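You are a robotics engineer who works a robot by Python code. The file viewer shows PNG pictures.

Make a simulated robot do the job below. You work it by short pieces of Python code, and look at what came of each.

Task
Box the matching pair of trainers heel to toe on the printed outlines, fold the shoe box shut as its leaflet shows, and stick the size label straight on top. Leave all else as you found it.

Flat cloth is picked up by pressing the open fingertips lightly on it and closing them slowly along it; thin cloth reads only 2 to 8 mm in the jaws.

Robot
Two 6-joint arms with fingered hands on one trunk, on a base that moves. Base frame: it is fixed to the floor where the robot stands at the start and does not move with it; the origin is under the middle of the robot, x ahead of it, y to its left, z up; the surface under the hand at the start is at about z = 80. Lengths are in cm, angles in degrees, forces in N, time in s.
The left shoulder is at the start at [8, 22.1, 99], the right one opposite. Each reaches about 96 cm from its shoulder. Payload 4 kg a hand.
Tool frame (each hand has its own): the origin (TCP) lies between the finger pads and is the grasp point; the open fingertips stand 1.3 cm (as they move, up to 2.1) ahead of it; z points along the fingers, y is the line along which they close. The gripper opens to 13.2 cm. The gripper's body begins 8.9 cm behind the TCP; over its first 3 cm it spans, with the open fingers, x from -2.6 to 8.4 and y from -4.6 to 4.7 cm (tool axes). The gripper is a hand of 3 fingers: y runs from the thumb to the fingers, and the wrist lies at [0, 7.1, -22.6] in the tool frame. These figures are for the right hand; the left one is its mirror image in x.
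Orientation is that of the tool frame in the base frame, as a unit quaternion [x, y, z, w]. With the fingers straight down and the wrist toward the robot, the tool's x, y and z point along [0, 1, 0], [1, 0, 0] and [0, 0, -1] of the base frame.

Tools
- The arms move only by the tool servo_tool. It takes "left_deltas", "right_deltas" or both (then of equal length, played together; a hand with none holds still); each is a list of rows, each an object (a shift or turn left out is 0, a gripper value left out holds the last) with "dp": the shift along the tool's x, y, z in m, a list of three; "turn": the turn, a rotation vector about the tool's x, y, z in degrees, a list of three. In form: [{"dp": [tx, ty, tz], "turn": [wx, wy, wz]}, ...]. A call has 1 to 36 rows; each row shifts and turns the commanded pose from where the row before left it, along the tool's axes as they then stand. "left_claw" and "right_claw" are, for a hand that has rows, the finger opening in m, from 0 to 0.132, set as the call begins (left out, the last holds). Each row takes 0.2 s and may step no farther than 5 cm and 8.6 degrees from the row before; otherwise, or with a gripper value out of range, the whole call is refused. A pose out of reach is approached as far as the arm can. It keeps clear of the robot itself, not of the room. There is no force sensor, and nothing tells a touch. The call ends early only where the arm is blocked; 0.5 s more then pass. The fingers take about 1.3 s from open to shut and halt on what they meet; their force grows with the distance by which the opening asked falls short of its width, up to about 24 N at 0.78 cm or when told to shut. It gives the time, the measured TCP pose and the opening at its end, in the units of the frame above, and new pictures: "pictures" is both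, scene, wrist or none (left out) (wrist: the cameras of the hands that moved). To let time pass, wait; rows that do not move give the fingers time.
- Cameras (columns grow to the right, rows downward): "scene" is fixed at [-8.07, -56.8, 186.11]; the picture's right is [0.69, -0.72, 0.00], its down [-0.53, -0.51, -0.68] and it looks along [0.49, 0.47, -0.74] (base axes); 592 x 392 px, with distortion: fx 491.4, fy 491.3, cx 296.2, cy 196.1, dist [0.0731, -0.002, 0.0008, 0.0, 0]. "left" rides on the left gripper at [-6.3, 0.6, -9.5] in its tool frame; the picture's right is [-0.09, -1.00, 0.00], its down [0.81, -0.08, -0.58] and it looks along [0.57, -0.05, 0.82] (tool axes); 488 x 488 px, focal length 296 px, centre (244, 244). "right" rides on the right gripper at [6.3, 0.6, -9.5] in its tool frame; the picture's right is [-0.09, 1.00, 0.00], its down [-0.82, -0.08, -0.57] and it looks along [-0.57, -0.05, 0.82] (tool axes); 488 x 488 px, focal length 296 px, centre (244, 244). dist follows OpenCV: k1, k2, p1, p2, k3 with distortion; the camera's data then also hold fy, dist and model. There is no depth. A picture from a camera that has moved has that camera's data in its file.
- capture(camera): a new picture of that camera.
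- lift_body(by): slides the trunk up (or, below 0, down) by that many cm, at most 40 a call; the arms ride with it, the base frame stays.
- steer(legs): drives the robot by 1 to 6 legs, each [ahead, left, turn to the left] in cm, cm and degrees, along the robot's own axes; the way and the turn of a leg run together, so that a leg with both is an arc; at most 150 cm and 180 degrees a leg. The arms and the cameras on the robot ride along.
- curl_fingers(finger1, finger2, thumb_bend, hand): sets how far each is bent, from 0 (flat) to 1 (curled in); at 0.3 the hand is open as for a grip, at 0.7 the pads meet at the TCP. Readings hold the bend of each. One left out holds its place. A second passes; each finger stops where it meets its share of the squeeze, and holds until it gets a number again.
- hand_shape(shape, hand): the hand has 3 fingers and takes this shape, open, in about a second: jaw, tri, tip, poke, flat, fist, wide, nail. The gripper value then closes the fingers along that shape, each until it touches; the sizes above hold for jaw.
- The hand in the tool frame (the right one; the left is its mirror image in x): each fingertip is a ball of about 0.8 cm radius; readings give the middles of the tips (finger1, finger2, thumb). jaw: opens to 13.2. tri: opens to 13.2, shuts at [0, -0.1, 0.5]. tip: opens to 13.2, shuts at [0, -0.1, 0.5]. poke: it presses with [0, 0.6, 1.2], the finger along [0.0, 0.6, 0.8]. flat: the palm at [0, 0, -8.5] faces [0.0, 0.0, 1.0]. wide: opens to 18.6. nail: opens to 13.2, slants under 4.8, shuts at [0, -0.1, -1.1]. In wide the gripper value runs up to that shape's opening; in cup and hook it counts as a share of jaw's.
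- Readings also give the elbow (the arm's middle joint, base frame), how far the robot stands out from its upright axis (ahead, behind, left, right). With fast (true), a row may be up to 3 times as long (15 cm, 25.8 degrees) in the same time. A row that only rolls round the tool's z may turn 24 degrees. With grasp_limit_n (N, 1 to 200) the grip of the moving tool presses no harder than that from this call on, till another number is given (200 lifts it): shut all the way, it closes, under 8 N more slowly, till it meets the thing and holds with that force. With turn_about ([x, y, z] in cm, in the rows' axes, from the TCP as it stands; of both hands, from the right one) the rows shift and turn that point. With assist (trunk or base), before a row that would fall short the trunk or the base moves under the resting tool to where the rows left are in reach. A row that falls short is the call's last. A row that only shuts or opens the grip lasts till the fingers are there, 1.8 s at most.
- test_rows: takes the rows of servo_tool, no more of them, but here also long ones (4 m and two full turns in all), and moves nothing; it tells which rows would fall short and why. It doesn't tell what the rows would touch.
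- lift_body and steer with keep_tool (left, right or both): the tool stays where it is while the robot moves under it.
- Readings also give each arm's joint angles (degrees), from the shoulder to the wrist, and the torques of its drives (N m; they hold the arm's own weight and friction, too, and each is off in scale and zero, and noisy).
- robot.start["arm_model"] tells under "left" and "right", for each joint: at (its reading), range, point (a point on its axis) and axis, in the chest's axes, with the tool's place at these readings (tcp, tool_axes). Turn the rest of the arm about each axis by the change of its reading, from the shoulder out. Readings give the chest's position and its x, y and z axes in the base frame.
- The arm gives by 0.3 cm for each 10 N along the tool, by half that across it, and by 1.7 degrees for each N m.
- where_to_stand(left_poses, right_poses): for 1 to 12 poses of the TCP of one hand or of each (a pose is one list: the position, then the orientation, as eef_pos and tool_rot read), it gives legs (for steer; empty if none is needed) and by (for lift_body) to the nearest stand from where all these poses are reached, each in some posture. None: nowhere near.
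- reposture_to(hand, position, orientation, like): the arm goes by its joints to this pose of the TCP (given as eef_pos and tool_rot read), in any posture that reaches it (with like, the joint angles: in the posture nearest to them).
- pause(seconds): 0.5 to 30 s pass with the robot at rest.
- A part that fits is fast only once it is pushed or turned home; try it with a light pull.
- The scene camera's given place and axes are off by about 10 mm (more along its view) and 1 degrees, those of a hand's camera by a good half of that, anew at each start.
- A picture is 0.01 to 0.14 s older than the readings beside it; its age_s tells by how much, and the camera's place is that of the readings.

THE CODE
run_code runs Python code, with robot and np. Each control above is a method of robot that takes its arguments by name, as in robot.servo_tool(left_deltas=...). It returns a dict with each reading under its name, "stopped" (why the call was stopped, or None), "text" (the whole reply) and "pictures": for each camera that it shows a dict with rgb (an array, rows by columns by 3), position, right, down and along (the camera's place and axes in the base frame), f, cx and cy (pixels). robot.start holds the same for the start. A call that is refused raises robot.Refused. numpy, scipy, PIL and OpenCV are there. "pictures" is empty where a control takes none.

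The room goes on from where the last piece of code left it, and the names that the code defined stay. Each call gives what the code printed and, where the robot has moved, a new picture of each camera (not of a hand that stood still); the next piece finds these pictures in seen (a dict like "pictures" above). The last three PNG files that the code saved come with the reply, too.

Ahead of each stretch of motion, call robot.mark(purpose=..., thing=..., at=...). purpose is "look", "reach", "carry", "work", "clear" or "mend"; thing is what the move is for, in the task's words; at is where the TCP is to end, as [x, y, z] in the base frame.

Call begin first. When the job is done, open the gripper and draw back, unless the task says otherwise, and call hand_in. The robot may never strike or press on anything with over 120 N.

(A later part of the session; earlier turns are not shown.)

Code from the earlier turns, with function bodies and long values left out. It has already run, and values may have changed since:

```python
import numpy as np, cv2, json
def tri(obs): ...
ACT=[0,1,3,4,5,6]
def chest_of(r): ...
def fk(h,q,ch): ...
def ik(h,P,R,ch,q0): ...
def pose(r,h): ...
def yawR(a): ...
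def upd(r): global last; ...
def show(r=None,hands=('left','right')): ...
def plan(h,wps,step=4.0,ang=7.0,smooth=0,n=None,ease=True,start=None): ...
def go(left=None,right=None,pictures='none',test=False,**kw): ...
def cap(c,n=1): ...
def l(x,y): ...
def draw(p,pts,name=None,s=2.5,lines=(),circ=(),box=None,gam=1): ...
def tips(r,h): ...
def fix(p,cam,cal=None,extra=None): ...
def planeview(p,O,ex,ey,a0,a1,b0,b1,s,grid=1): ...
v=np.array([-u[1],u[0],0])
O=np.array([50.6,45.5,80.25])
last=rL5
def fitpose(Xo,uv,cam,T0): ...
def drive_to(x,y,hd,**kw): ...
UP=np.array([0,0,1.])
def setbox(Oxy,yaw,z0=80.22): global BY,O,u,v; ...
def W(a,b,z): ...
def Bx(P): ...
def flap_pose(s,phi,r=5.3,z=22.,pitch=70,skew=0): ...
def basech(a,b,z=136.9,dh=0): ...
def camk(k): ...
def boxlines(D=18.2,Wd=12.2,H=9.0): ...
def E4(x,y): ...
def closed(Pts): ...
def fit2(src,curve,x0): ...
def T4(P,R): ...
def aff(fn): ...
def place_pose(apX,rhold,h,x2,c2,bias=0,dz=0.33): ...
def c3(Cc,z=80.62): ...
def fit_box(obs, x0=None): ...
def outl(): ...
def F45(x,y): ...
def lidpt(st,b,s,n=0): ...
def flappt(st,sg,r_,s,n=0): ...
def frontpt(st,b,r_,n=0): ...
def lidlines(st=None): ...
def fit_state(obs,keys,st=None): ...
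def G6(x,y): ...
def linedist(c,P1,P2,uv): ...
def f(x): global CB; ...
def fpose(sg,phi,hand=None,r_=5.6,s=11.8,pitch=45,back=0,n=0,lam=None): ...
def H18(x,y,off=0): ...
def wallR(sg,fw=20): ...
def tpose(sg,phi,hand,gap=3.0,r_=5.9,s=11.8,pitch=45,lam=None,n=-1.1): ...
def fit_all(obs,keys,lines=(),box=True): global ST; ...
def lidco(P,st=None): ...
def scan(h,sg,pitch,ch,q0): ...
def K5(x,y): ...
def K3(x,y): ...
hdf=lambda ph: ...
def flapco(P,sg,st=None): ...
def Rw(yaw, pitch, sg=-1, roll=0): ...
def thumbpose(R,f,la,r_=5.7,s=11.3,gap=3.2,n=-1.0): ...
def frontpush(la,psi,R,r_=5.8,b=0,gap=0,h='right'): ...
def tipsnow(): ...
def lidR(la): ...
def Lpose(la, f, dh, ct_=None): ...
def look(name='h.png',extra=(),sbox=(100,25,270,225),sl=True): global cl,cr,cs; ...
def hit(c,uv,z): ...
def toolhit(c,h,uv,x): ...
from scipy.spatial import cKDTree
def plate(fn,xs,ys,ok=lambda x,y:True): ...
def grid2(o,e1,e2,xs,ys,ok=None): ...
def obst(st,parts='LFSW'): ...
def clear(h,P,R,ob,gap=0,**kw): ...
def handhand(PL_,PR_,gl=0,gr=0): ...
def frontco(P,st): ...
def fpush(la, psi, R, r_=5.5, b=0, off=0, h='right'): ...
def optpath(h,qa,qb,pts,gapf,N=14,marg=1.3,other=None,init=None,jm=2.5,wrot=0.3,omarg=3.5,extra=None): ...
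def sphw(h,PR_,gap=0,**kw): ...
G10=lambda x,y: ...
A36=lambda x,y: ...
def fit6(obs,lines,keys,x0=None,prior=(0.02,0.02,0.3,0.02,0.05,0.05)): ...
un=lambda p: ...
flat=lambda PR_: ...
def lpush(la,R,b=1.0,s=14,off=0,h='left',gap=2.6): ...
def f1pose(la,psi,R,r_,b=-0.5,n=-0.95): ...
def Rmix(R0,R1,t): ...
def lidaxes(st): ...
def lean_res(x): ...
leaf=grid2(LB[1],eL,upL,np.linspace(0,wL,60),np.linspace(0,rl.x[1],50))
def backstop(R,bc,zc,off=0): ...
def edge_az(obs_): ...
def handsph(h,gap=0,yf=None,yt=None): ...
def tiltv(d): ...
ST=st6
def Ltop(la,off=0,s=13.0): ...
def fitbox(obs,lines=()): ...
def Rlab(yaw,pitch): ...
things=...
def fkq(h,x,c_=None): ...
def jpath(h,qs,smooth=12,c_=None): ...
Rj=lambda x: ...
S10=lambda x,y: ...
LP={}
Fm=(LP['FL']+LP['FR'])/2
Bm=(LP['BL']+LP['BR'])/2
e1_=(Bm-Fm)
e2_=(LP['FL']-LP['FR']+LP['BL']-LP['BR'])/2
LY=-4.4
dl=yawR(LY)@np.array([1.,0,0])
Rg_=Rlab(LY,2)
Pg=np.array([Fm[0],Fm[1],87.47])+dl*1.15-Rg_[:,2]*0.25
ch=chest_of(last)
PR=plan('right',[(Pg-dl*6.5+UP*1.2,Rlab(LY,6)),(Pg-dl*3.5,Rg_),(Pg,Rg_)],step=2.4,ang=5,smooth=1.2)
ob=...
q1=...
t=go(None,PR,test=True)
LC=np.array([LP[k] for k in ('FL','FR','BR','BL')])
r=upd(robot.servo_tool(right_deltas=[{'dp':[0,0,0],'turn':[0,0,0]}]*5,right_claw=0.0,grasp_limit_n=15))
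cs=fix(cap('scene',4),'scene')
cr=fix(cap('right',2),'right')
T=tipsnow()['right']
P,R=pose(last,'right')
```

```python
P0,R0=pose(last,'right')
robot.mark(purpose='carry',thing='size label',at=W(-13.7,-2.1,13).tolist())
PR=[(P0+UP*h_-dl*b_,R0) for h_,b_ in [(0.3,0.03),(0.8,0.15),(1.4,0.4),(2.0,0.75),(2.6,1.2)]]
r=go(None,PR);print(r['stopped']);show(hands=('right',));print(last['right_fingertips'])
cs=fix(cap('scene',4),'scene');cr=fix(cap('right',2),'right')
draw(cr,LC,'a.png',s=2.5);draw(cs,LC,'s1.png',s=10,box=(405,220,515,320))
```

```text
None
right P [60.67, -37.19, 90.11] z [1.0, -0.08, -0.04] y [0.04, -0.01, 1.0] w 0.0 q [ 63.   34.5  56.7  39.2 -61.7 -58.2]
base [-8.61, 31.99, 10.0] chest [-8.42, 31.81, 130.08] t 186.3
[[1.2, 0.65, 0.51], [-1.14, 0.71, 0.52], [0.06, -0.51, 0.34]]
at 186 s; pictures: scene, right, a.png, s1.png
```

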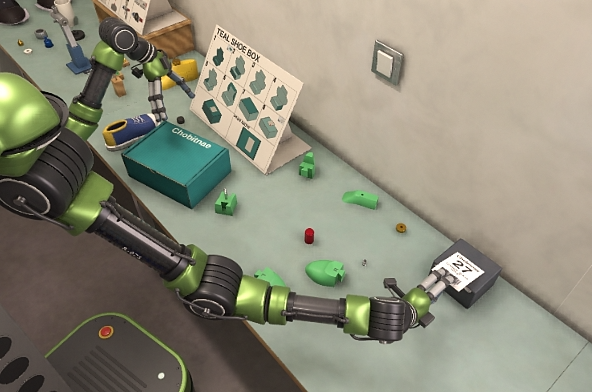

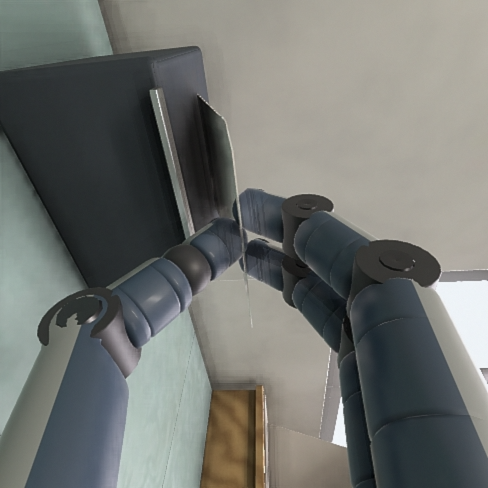

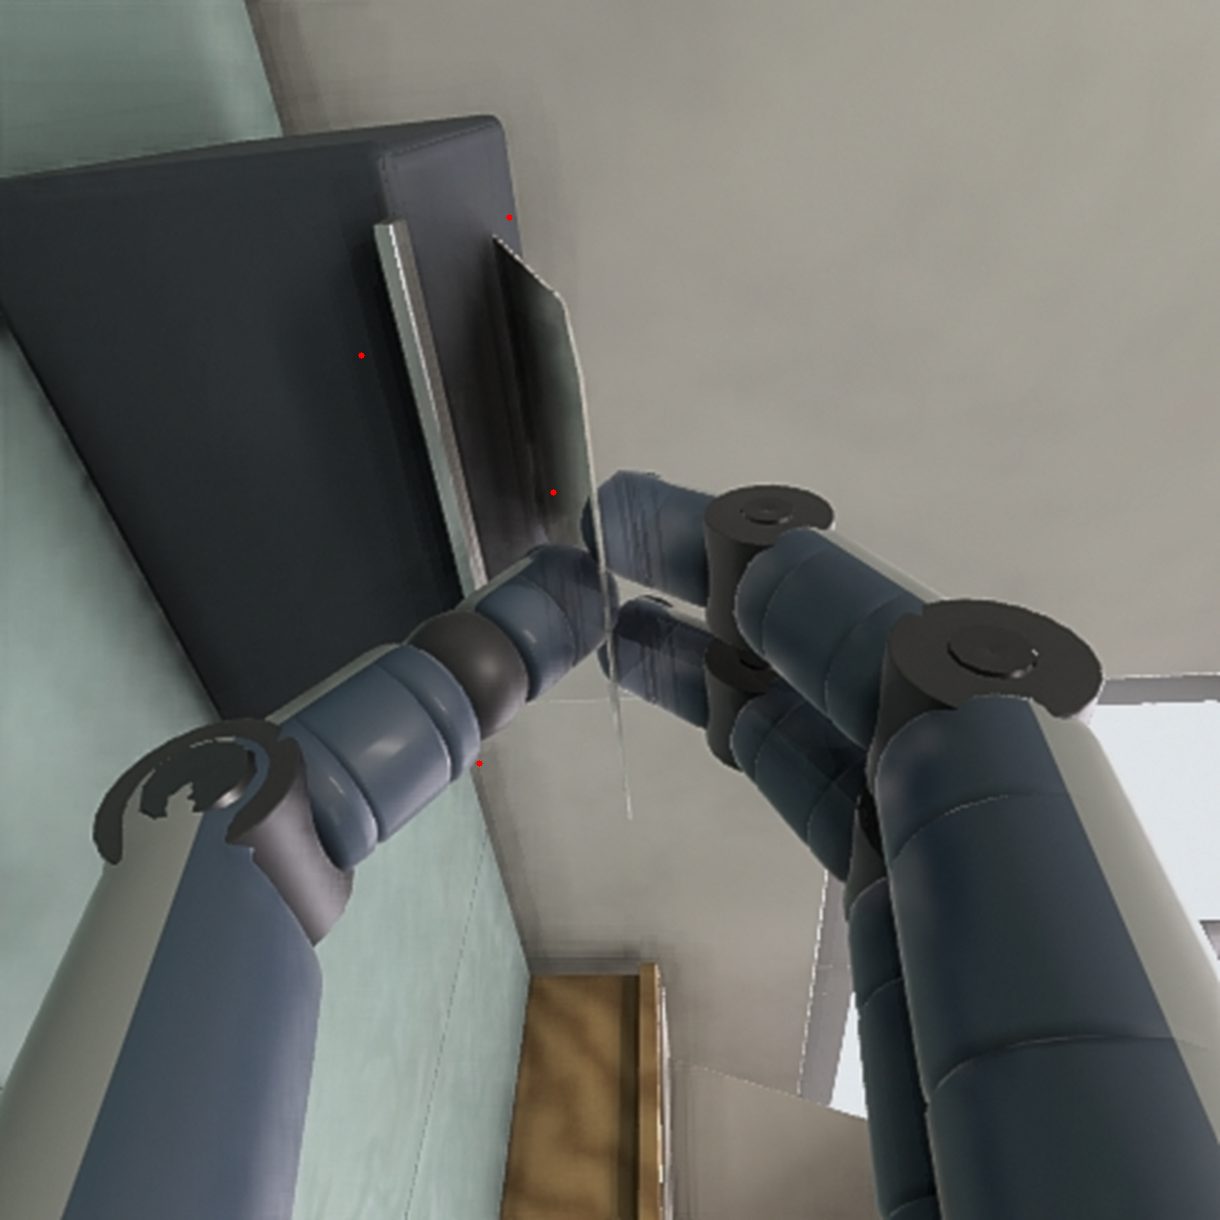

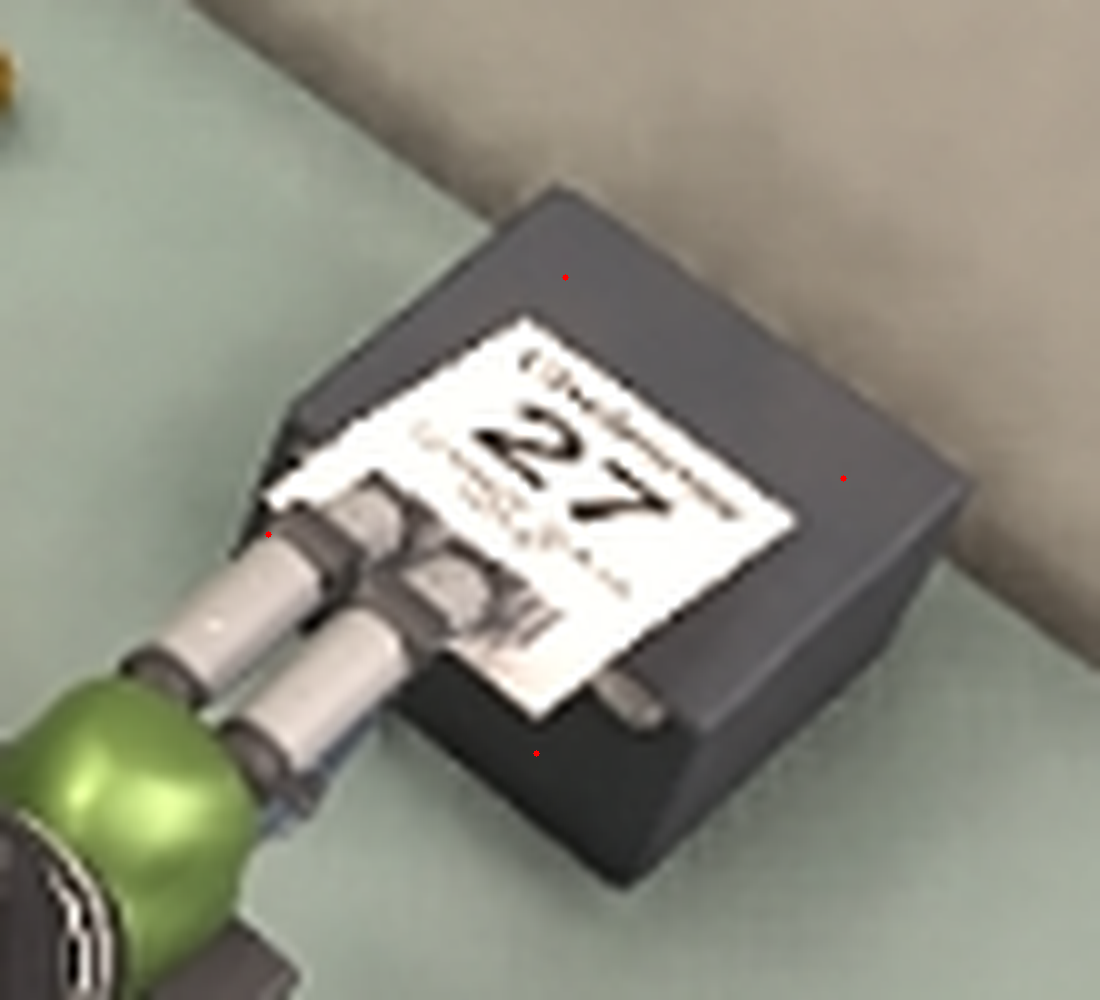

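```python
P0,R0=pose(last,'right')
PR=plan('right',[(P0+UP*3.5-dl*0.8,R0),(np.array([56.0,-31,98.5]),Rlab(-2,3))],step=3.0,ang=6,smooth=2)
t=go(None,PR,test=True);print(len(PR),t[:60])
r=go(None,PR);print(r['stopped']);show(hands=('right',));print(last['right_fingertips'])
cs=fix(cap('scene',4),'scene');cr=fix(cap('right',2),'right')
draw(cr,[],'a.png',s=2.5);draw(cs,[],'s1.png',s=10,box=(380,195,490,295))
```

```text
6 every row is in reach
right fingertips at the last pose, as 
None
right P [55.91, -30.99, 98.5] z [1.0, -0.04, -0.05] y [0.05, -0.0, 1.0] w 0.0 q [ 63.7  23.7  88.6  35.9 -80.3 -47.3]
base [-8.61, 31.99, 10.0] chest [-8.42, 31.83, 130.08] t 188.1
[[1.2, 0.65, 0.51], [-1.14, 0.71, 0.52], [0.06, -0.51, 0.34]]
at 188 s; pictures: scene, right, a.png, s1.png
```

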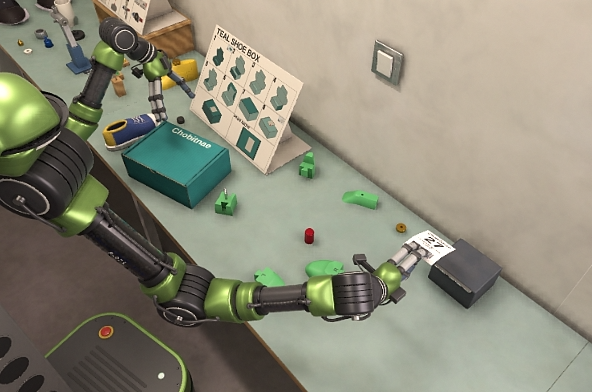

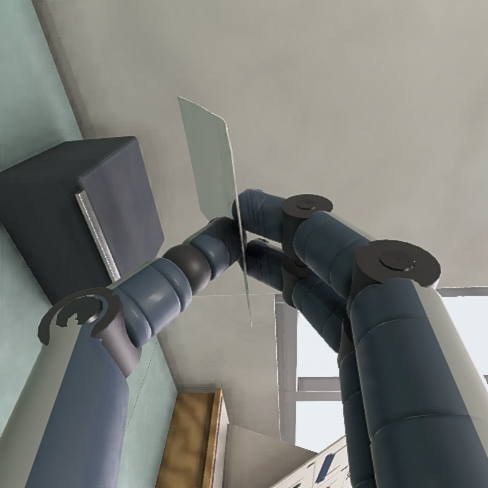

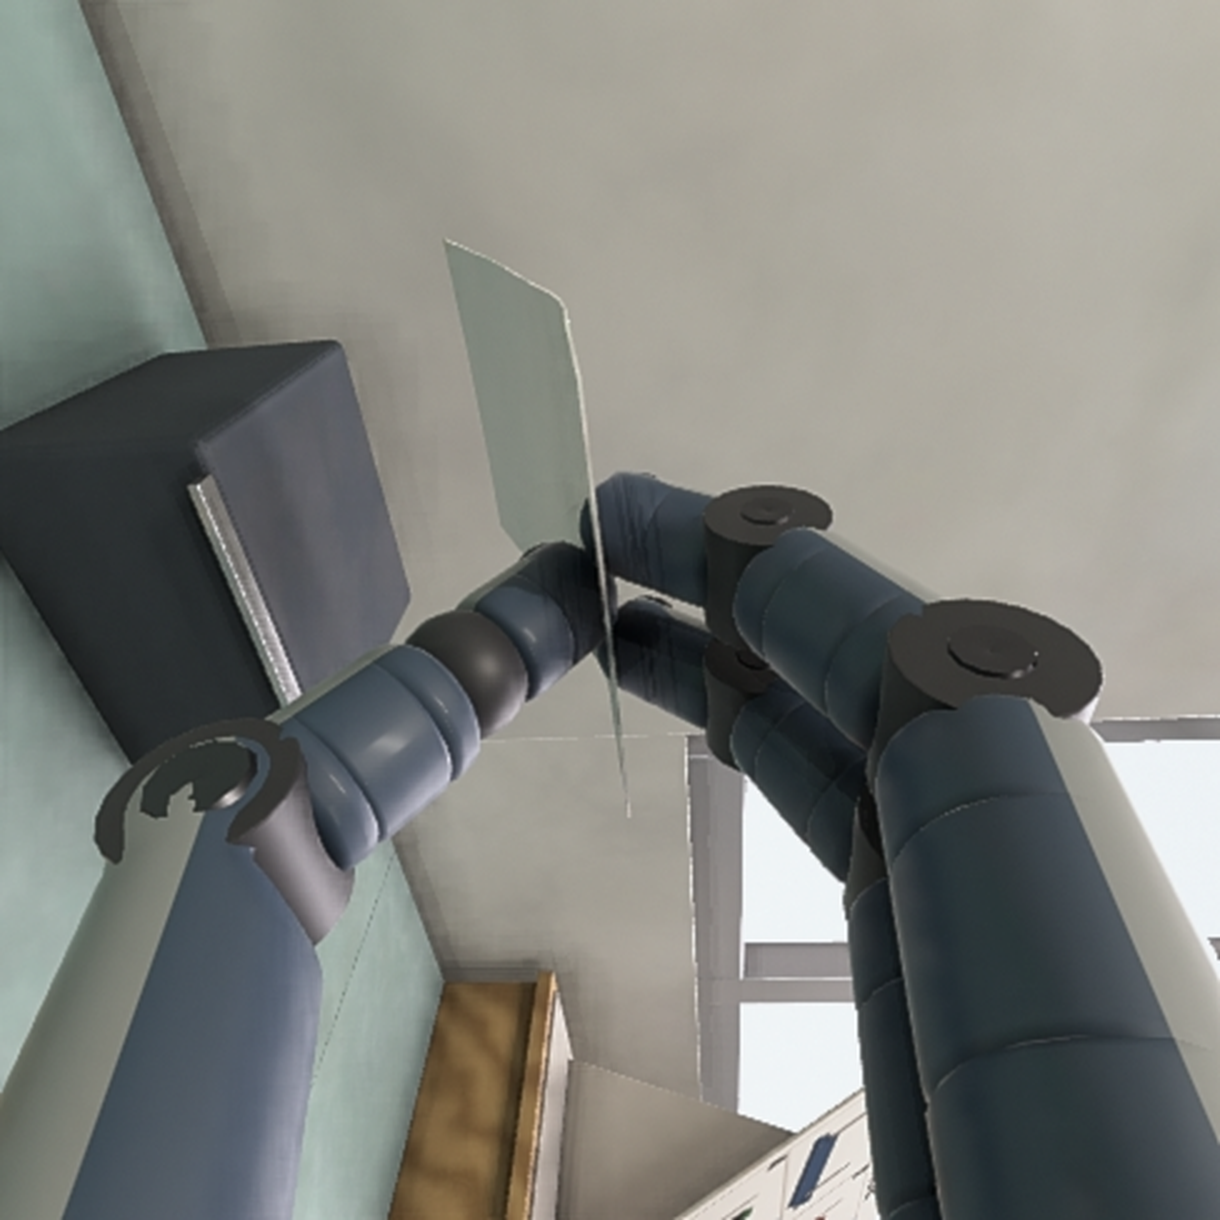

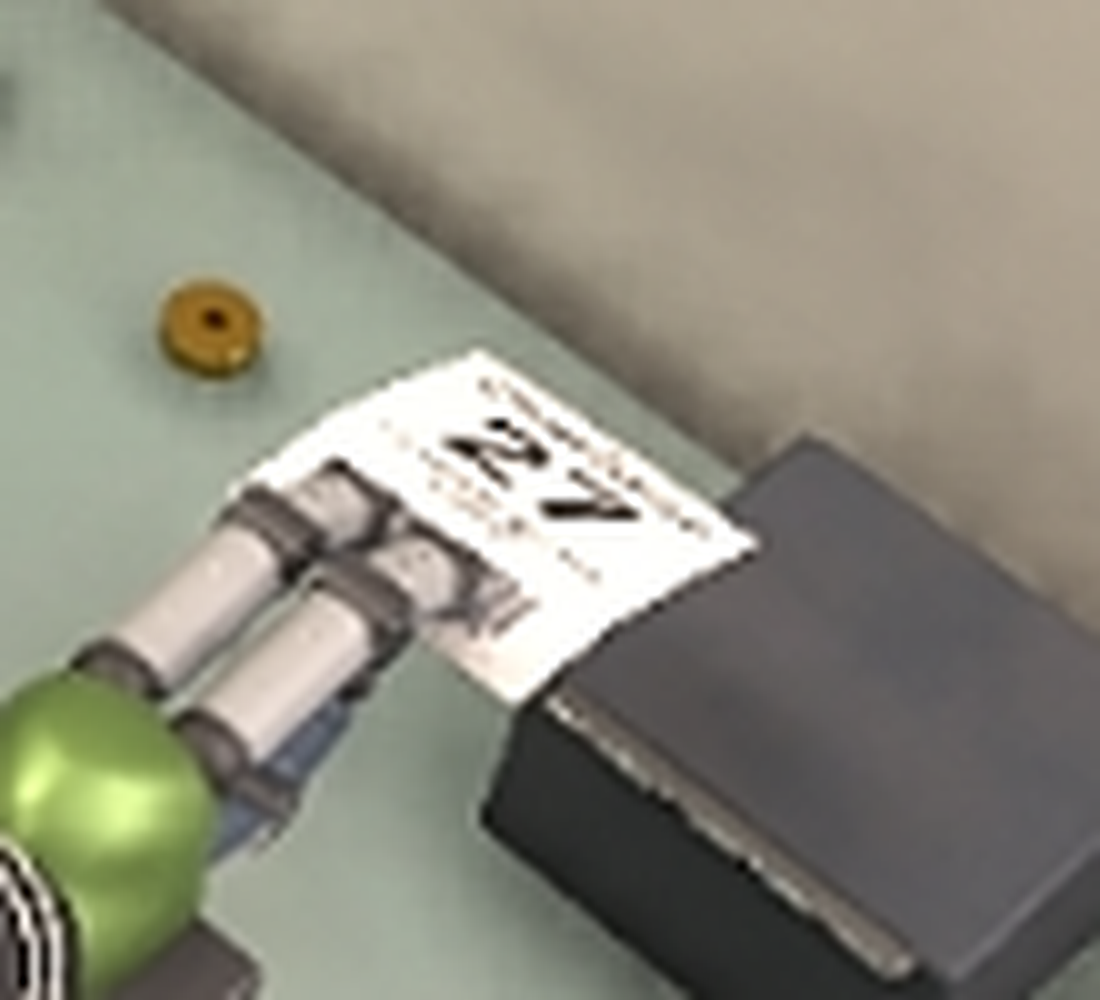

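```python
S10=lambda x,y:(380+x/10,195+y/10)
P,R=pose(last,'right');LT={}
for k,(a_,b_) in {'BL':((444,239),(477,348)),'BR':((501,524),(764,544)),'FR':((629,818),(516,708)),'FL':((579,377),(226,490)),'JL':((563,305),(332,410))}.items():
    X,e=tri([(cr,*l(*a_)),(cs,*S10(*b_))]);LT[k]=(X-P)@R;print(k,LT[k],e)
print(np.linalg.norm(LT['BL']-LT['BR']),np.linalg.norm(LT['FL']-LT['FR']),np.linalg.norm(LT['JL']-LT['FL']),np.linalg.norm(LT['JL']-LT['BL']))
cl=fix(cap('left',4),'left')
draw(cl,[],'a.png',s=3.5,box=(0,0,400,280),gam=0.9);draw(cs,[],'s1.png',s=10,box=(105,105,235,225),gam=0.7)
```

```text
BL [ 3.95 -3.25  9.76] [array([ 0.5, -1.6]), array([0.2, 0.4])]
BR [-3.81 -3.31 10.06] [array([ 0.2, -0.3]), array([0. , 0.1])]
FR [-3.95  0.23 -0.91] [array([ 0.7, -1. ]), array([-0. ,  0.2])]
FL [ 3.78  0.24 -0.94] [array([ 1.3, -2.6]), array([0.1, 0.3])]
JL [ 3.76 -0.12  2.98] [array([ 1.4, -3.3]), array([0.3, 0.5])]
7.763781150387015 7.724547236185061 3.932909546066569 7.472928054802526
at 188 s; pictures: a.png, s1.png
```

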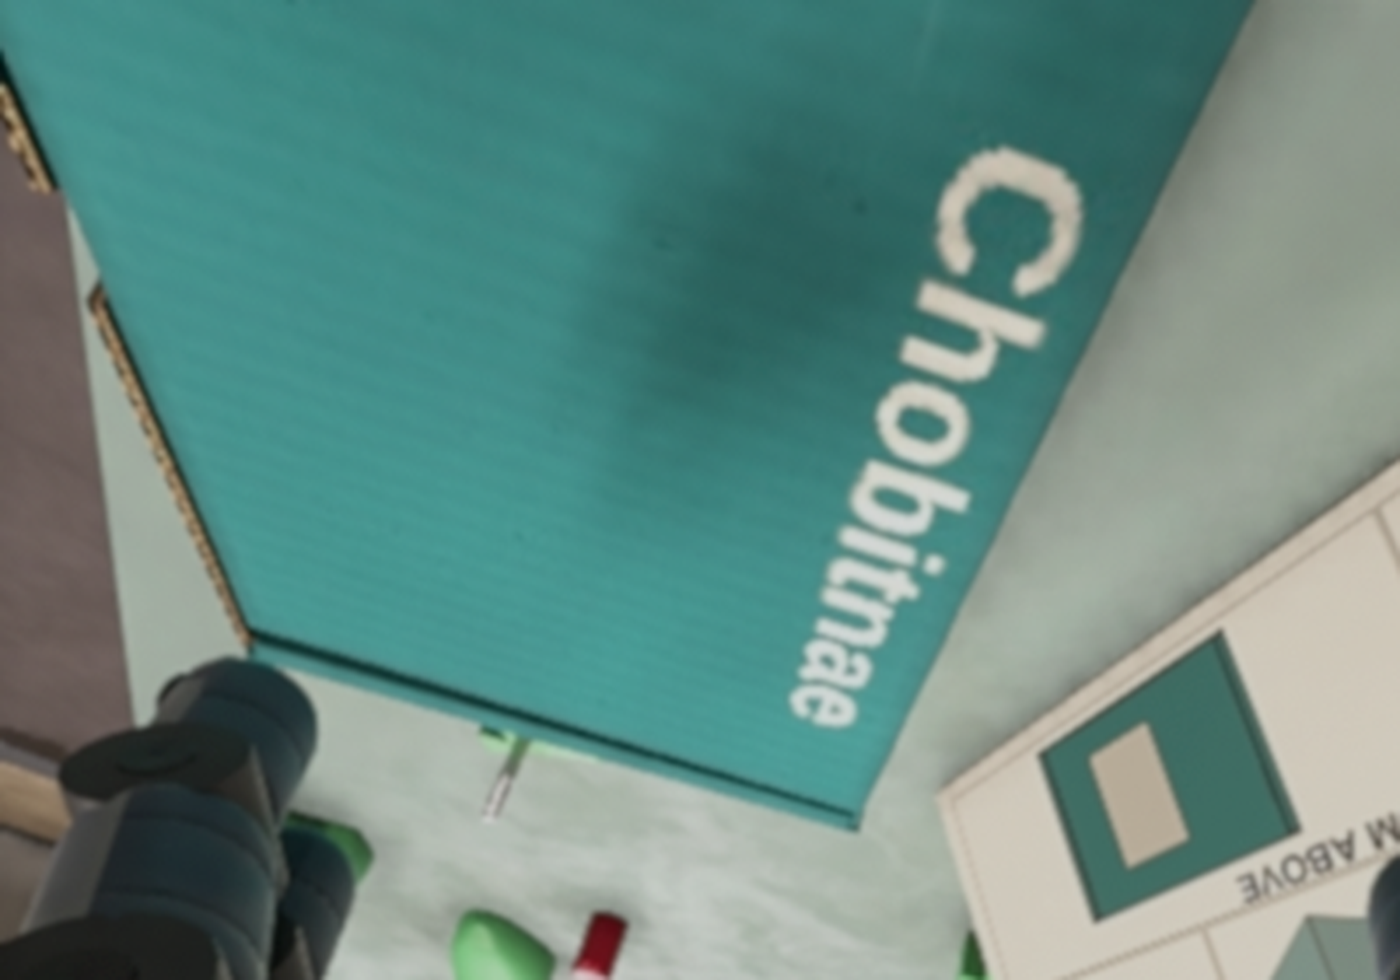

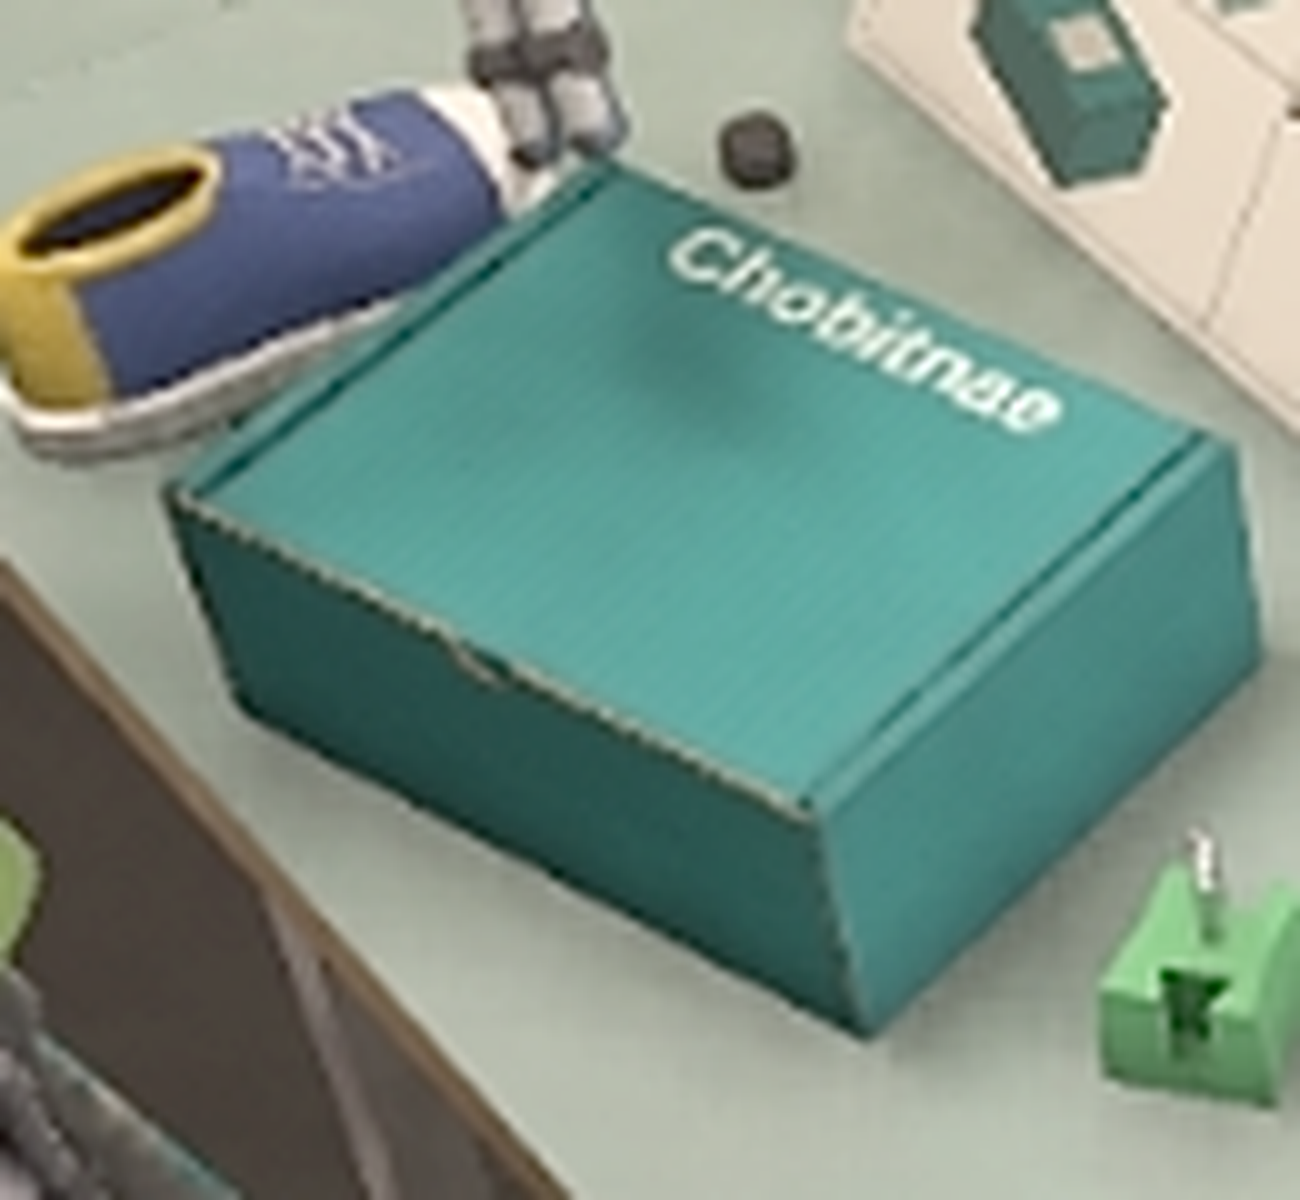

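```python
A35=lambda x,y:(x/3.5,y/3.5)
obs=[(cs,lambda s:W(-18.1,-12.2,0.05),*G10(869,1043)),(cs,lambda s:W(-0.1,-12.2,0.05),*G10(1263,661)),(cs,lambda s:W(-0.1,-12.2,9.0+s['hz2']),*G10(1238,445)),(cs,lambda s:W(-18.0,-12.2,9.0+s['hz2']),*G10(828,820)),(cs,lambda s:W(-18.0,12.2,9.0+s['hz2']),*G10(163,494)),(cs,lambda s:W(-18.1,12.2,0.05),*G10(236,704)),(cs,lambda s:W(-0.1,12.2,9.0+s['hz2']),*G10(597,150)),
(cl,lambda s:W(-0.05,-12.15,9.0+s['hz2']),*A35(858,831)),(cl,lambda s:W(-18.05,-1.05,8.95+s['hz2']),*A35(95,300)),(cl,lambda s:W(-18.05,1.05,8.95+s['hz2']),*A35(42,190))]
lines=[(cl,lambda s:(W(-0.05,-8,8.9+s['hz2']),W(-0.05,8,8.9+s['hz2'])),*A35(*p)) for p in [(1253,0),(1060,400),(885,770)]]+[(cl,lambda s:(W(-16,-12.15,9+s['hz2']),W(-2,-12.15,9+s['hz2'])),*A35(*p)) for p in [(300,674),(700,787)]]+[(cl,lambda s:(W(-18.05,-8,8.95+s['hz2']),W(-18.05,8,8.95+s['hz2'])),*A35(*p)) for p in [(240,630),(170,472)]]
ST['hz2']=0
T6,st6,x6=fit6(obs,lines,['hz2'],prior=(0.002,0.002,5,0.002,5,5))
o6=T6(W(0,0,0));e6=T6(W(1,0,0))-o6;setbox(o6[:2],np.degrees(np.arctan2(e6[1],e6[0])));print(O,BY)
# lid height from the lettering seen by both cameras
for nm_,a_,b_ in [('C top',(1062,175),(705,232)),('e end',(835,730),(1050,428)),('lid FR',(250,628),(796,798))]:
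    X,e=tri([(cl,*A35(*a_)),(cs,*G10(*b_))]);print(nm_,Bx(X),e)
LA,LB_=-9.1,-2.08
def labrect(z=9.02): return [[W(LA+i*5.72,LB_+j*3.86,z) for i,j in [(1,1),(1,-1),(-1,-1),(-1,1),(1,1)]]]
draw(cl,[],'a.png',s=3.5,box=(0,0,400,280),gam=0.9,lines=boxlines()+labrect())
ch=chest_of(last);Rh=Rlab(BY-0.8,6);Ph=W(-13.6,LB_,16.3)
wR=[(np.array([53.,-10,99.3]),Rlab(1,4)),(np.array([48.,14,99.3]),Rlab(6,5)),(Ph-v*7+UP*1.5,Rh),(Ph,Rh)]
PR=plan('right',wR,step=4.4,ang=7,smooth=4);q1=np.array(last['right_joint angles']);Lnow=pose(last,'left')
for i,(P,R) in enumerate(PR):
    q1,e=ik('right',P,R,ch,q1);pts=fk('right',q1,ch)[2]
    if i%2==0 or i==len(PR)-1: print(i,P,q1[ACT].round(0),'e%.1f'%e,'elb',pts[3].round(0),handhand(Lnow,(P,R),13.2,0),'label-leaflet %.1f'%cKDTree(leaf).query(P+R@LT['BL'])[0])
print(len(PR),go(None,PR,test=True))
```

```text
da,db,dz,yaw,roll,pitch [-0.8  -0.07  0.   -0.61  0.    0.  ] {'hz2': np.float64(0.2)}
[ 0.5 -1.2 -0.5  0.7 -1.3 -1.1 -0.9 -1.8  0.6 -3.3  1.3  0.6  0.6 -0.2 -1.3 -0.  -0.3  0.2  0.9  0.6  0.8  0.3  0.8  1.4  0.3 -0.6 -0.3]
[51.07 44.72 80.22] 12.73121426989529
C top [-1.36  6.95  9.16] [array([0.9, 1.3]), array([-0.2,  0.1])]
e end [-1.99 -7.3   9.09] [array([-2.8, -3.2]), array([ 0.9, -0.9])]
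lid FR [-17.91 -11.11   9.05] [array([0.1, 0. ]), array([-0.,  0.])]
0 [ 55.61 -28.85  98.58] [ 62.  21.  93.  35. -81. -46.] e0.0 elb [13. -2. 96.] (63.6, 'f2', 'cam') label-leaflet 48.9
2 [ 54.43 -20.3   98.91] [ 57.  12. 107.  32. -84. -40.] e0.0 elb [11.  3. 94.] (55.3, 'f2', 'cam') label-leaflet 40.3
4 [ 53.22 -11.76  99.22] [ 50.   3. 119.  28. -85. -34.] e0.0 elb [ 7.  8. 93.] (46.9, 'f2', 'cam') label-leaflet 31.8
6 [51.6  -3.27 99.3 ] [ 40.  -5. 129.  23. -83. -27.] e0.0 elb [ 3. 11. 92.] (38.8, 'f2', 'cam') label-leaflet 23.6
8 [49.84  5.18 99.3 ] [ 27. -13. 136.  15. -80. -18.] e0.0 elb [-1. 13. 93.] (30.8, 'f2', 'cam') label-leaflet 16.3
10 [47.91 13.6  99.25] [ 10. -18. 140.   5. -78.  -6.] e0.0 elb [-5. 12. 93.] (23.1, 'f2', 'cam') label-leaflet 11.5
12 [44.7  21.6  98.78] [ -9. -21. 142.  -8. -77.   9.] e0.0 elb [-6.  8. 94.] (17.1, 'f2', 'cam') label-leaflet 13.2
14 [41.27 29.51 98.25] [-30. -20. 141. -20. -80.  25.] e0.0 elb [-4.  5. 94.] (12.2, 'f2', 'f1.0') label-leaflet 16.6
16 [38.73 37.64 96.97] [-46. -14. 134. -29. -86.  38.] e0.0 elb [-0.  7. 93.] (5.8, 'f2', 'f1.0') label-leaflet 18.7
17 [38.26 39.7  96.52] [-49. -12. 131. -31. -87.  40.] e0.0 elb [ 1.  8. 93.] (5.0, 'f2', 'f1.0') label-leaflet 19.0
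18 every row is in reach
right fingertips at the last pose, as now bent (base frame): [[38.1, 41.0, 96.8], [38.6, 38.7, 96.8], [38.1, 39.8, 95.6]]
at 188 s; pictures: scene, a.png
```

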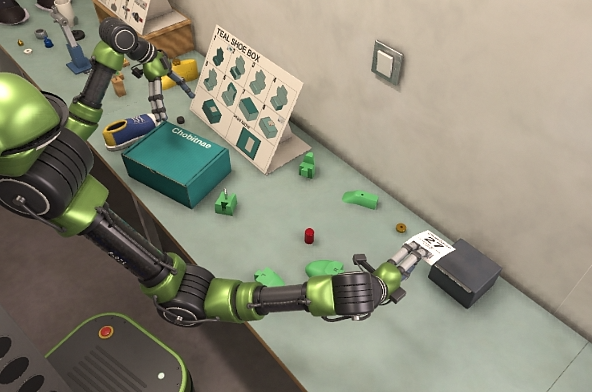

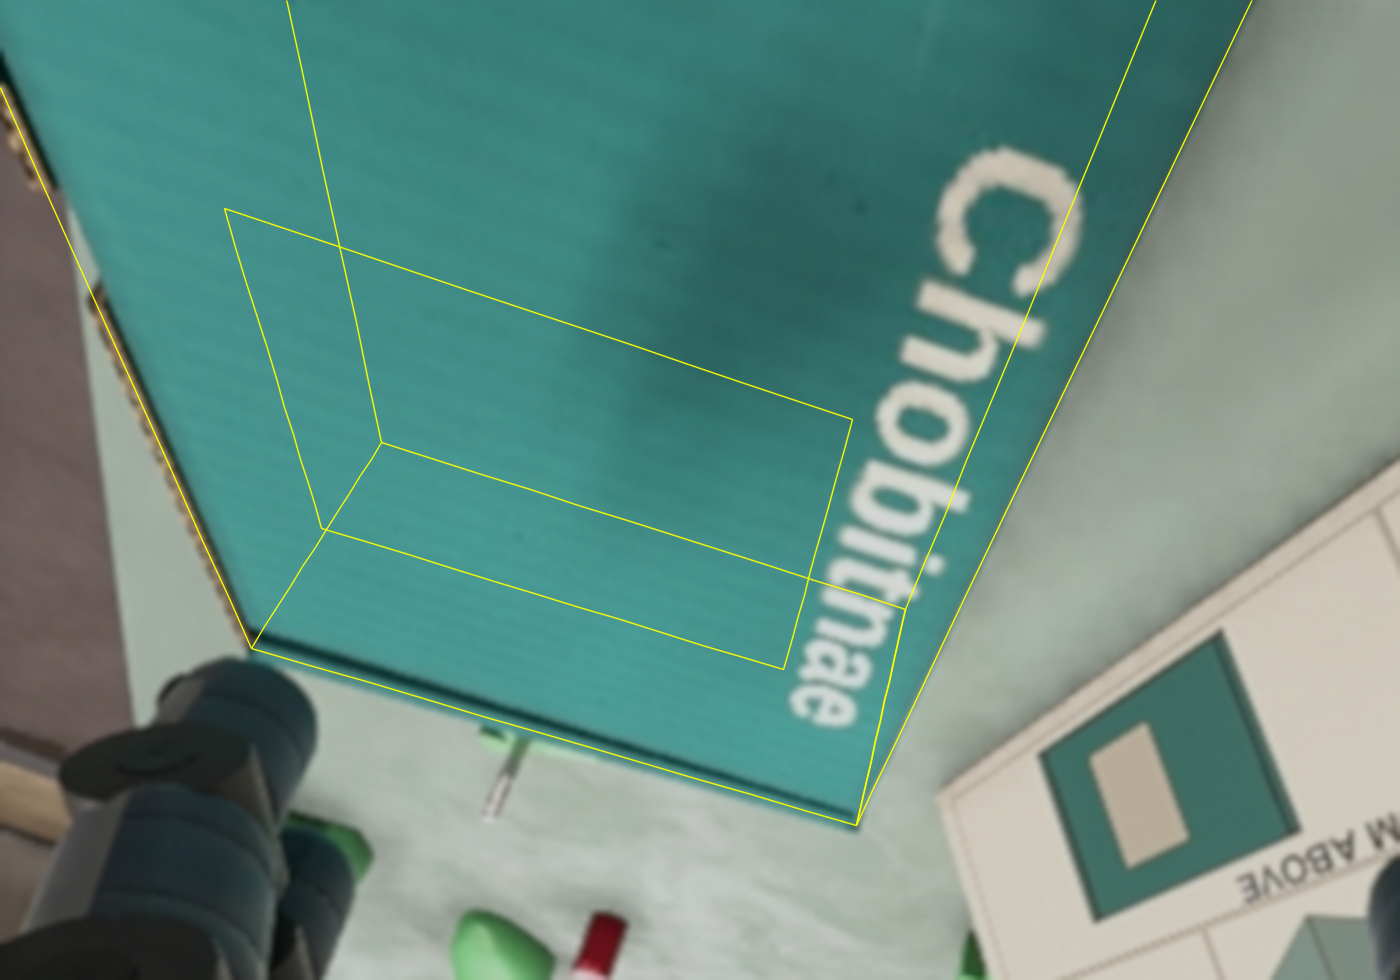

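```python
Ph=W(-12.9,LB_,15.4)
wR=[(np.array([53.,-10,99.3]),Rlab(1,4)),(np.array([48.5,14,99.3]),Rlab(6,5)),(Ph-v*7+UP*1.8,Rh),(Ph,Rh)]
PR=plan('right',wR,step=4.2,ang=7,smooth=4);PR=PR[:-2]+plan('right',PR[-2:],n=4,start=PR[-3])
t=go(None,PR,test=True);print(len(PR),t[:60])
if t.startswith('every row'):
    r=go(None,PR);print(r['stopped']);show();print(last['right_fingertips'],Bx(pose(last,'right')[0]))
```

```text
21 every row is in reach
right fingertips at the last pose, as 
None
left P [48.68, 48.08, 99.39] z [0.03, -0.47, -0.88] y [-0.92, -0.35, 0.15] w 13.16 q [  -8.6   25.9  111.4    8.5  -98.5 -144.7]
right P [38.48, 40.05, 95.39] z [0.97, 0.21, -0.11] y [0.11, 0.02, 0.99] w 0.0 q [-49.2 -12.7 129.8 -30.6 -84.5  40.6]
base [-8.61, 31.99, 10.0] chest [-8.45, 31.97, 130.11] t 193.3
[[1.2, 0.65, 0.51], [-1.14, 0.71, 0.52], [0.06, -0.51, 0.34]] [-13.31  -1.79  15.17]
at 193 s; pictures: scene, right
```

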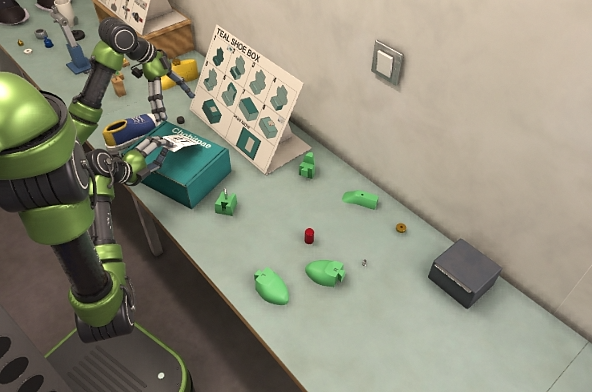

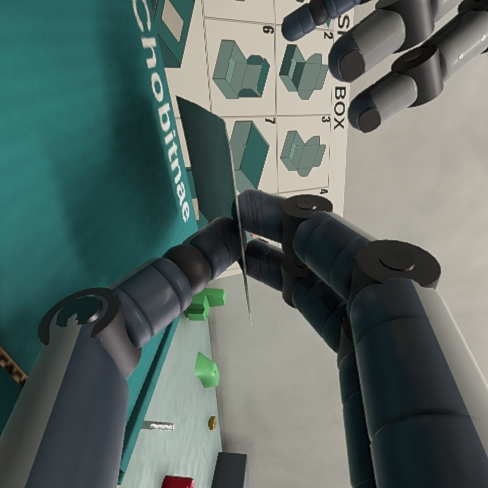

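```python
cs=fix(cap('scene',6),'scene');cl=fix(cap('left',4),'left');cr=fix(cap('right',3),'right')
P,R=pose(last,'right');pl=[P+R@LT[k] for k in ('FL','FR','BR','BL','JL')]
draw(cl,pl,'a.png',s=3.5,box=(0,0,400,280),gam=1.0,lines=labrect(9.08));draw(cs,pl,'s1.png',s=10,box=(105,105,235,225),gam=1.0,lines=labrect(9.08));draw(cr,pl,'b.png',s=2.5,lines=labrect(9.08)+boxlines()[1:2])
```

```text
at 193 s; pictures: a.png, s1.png, b.png
```

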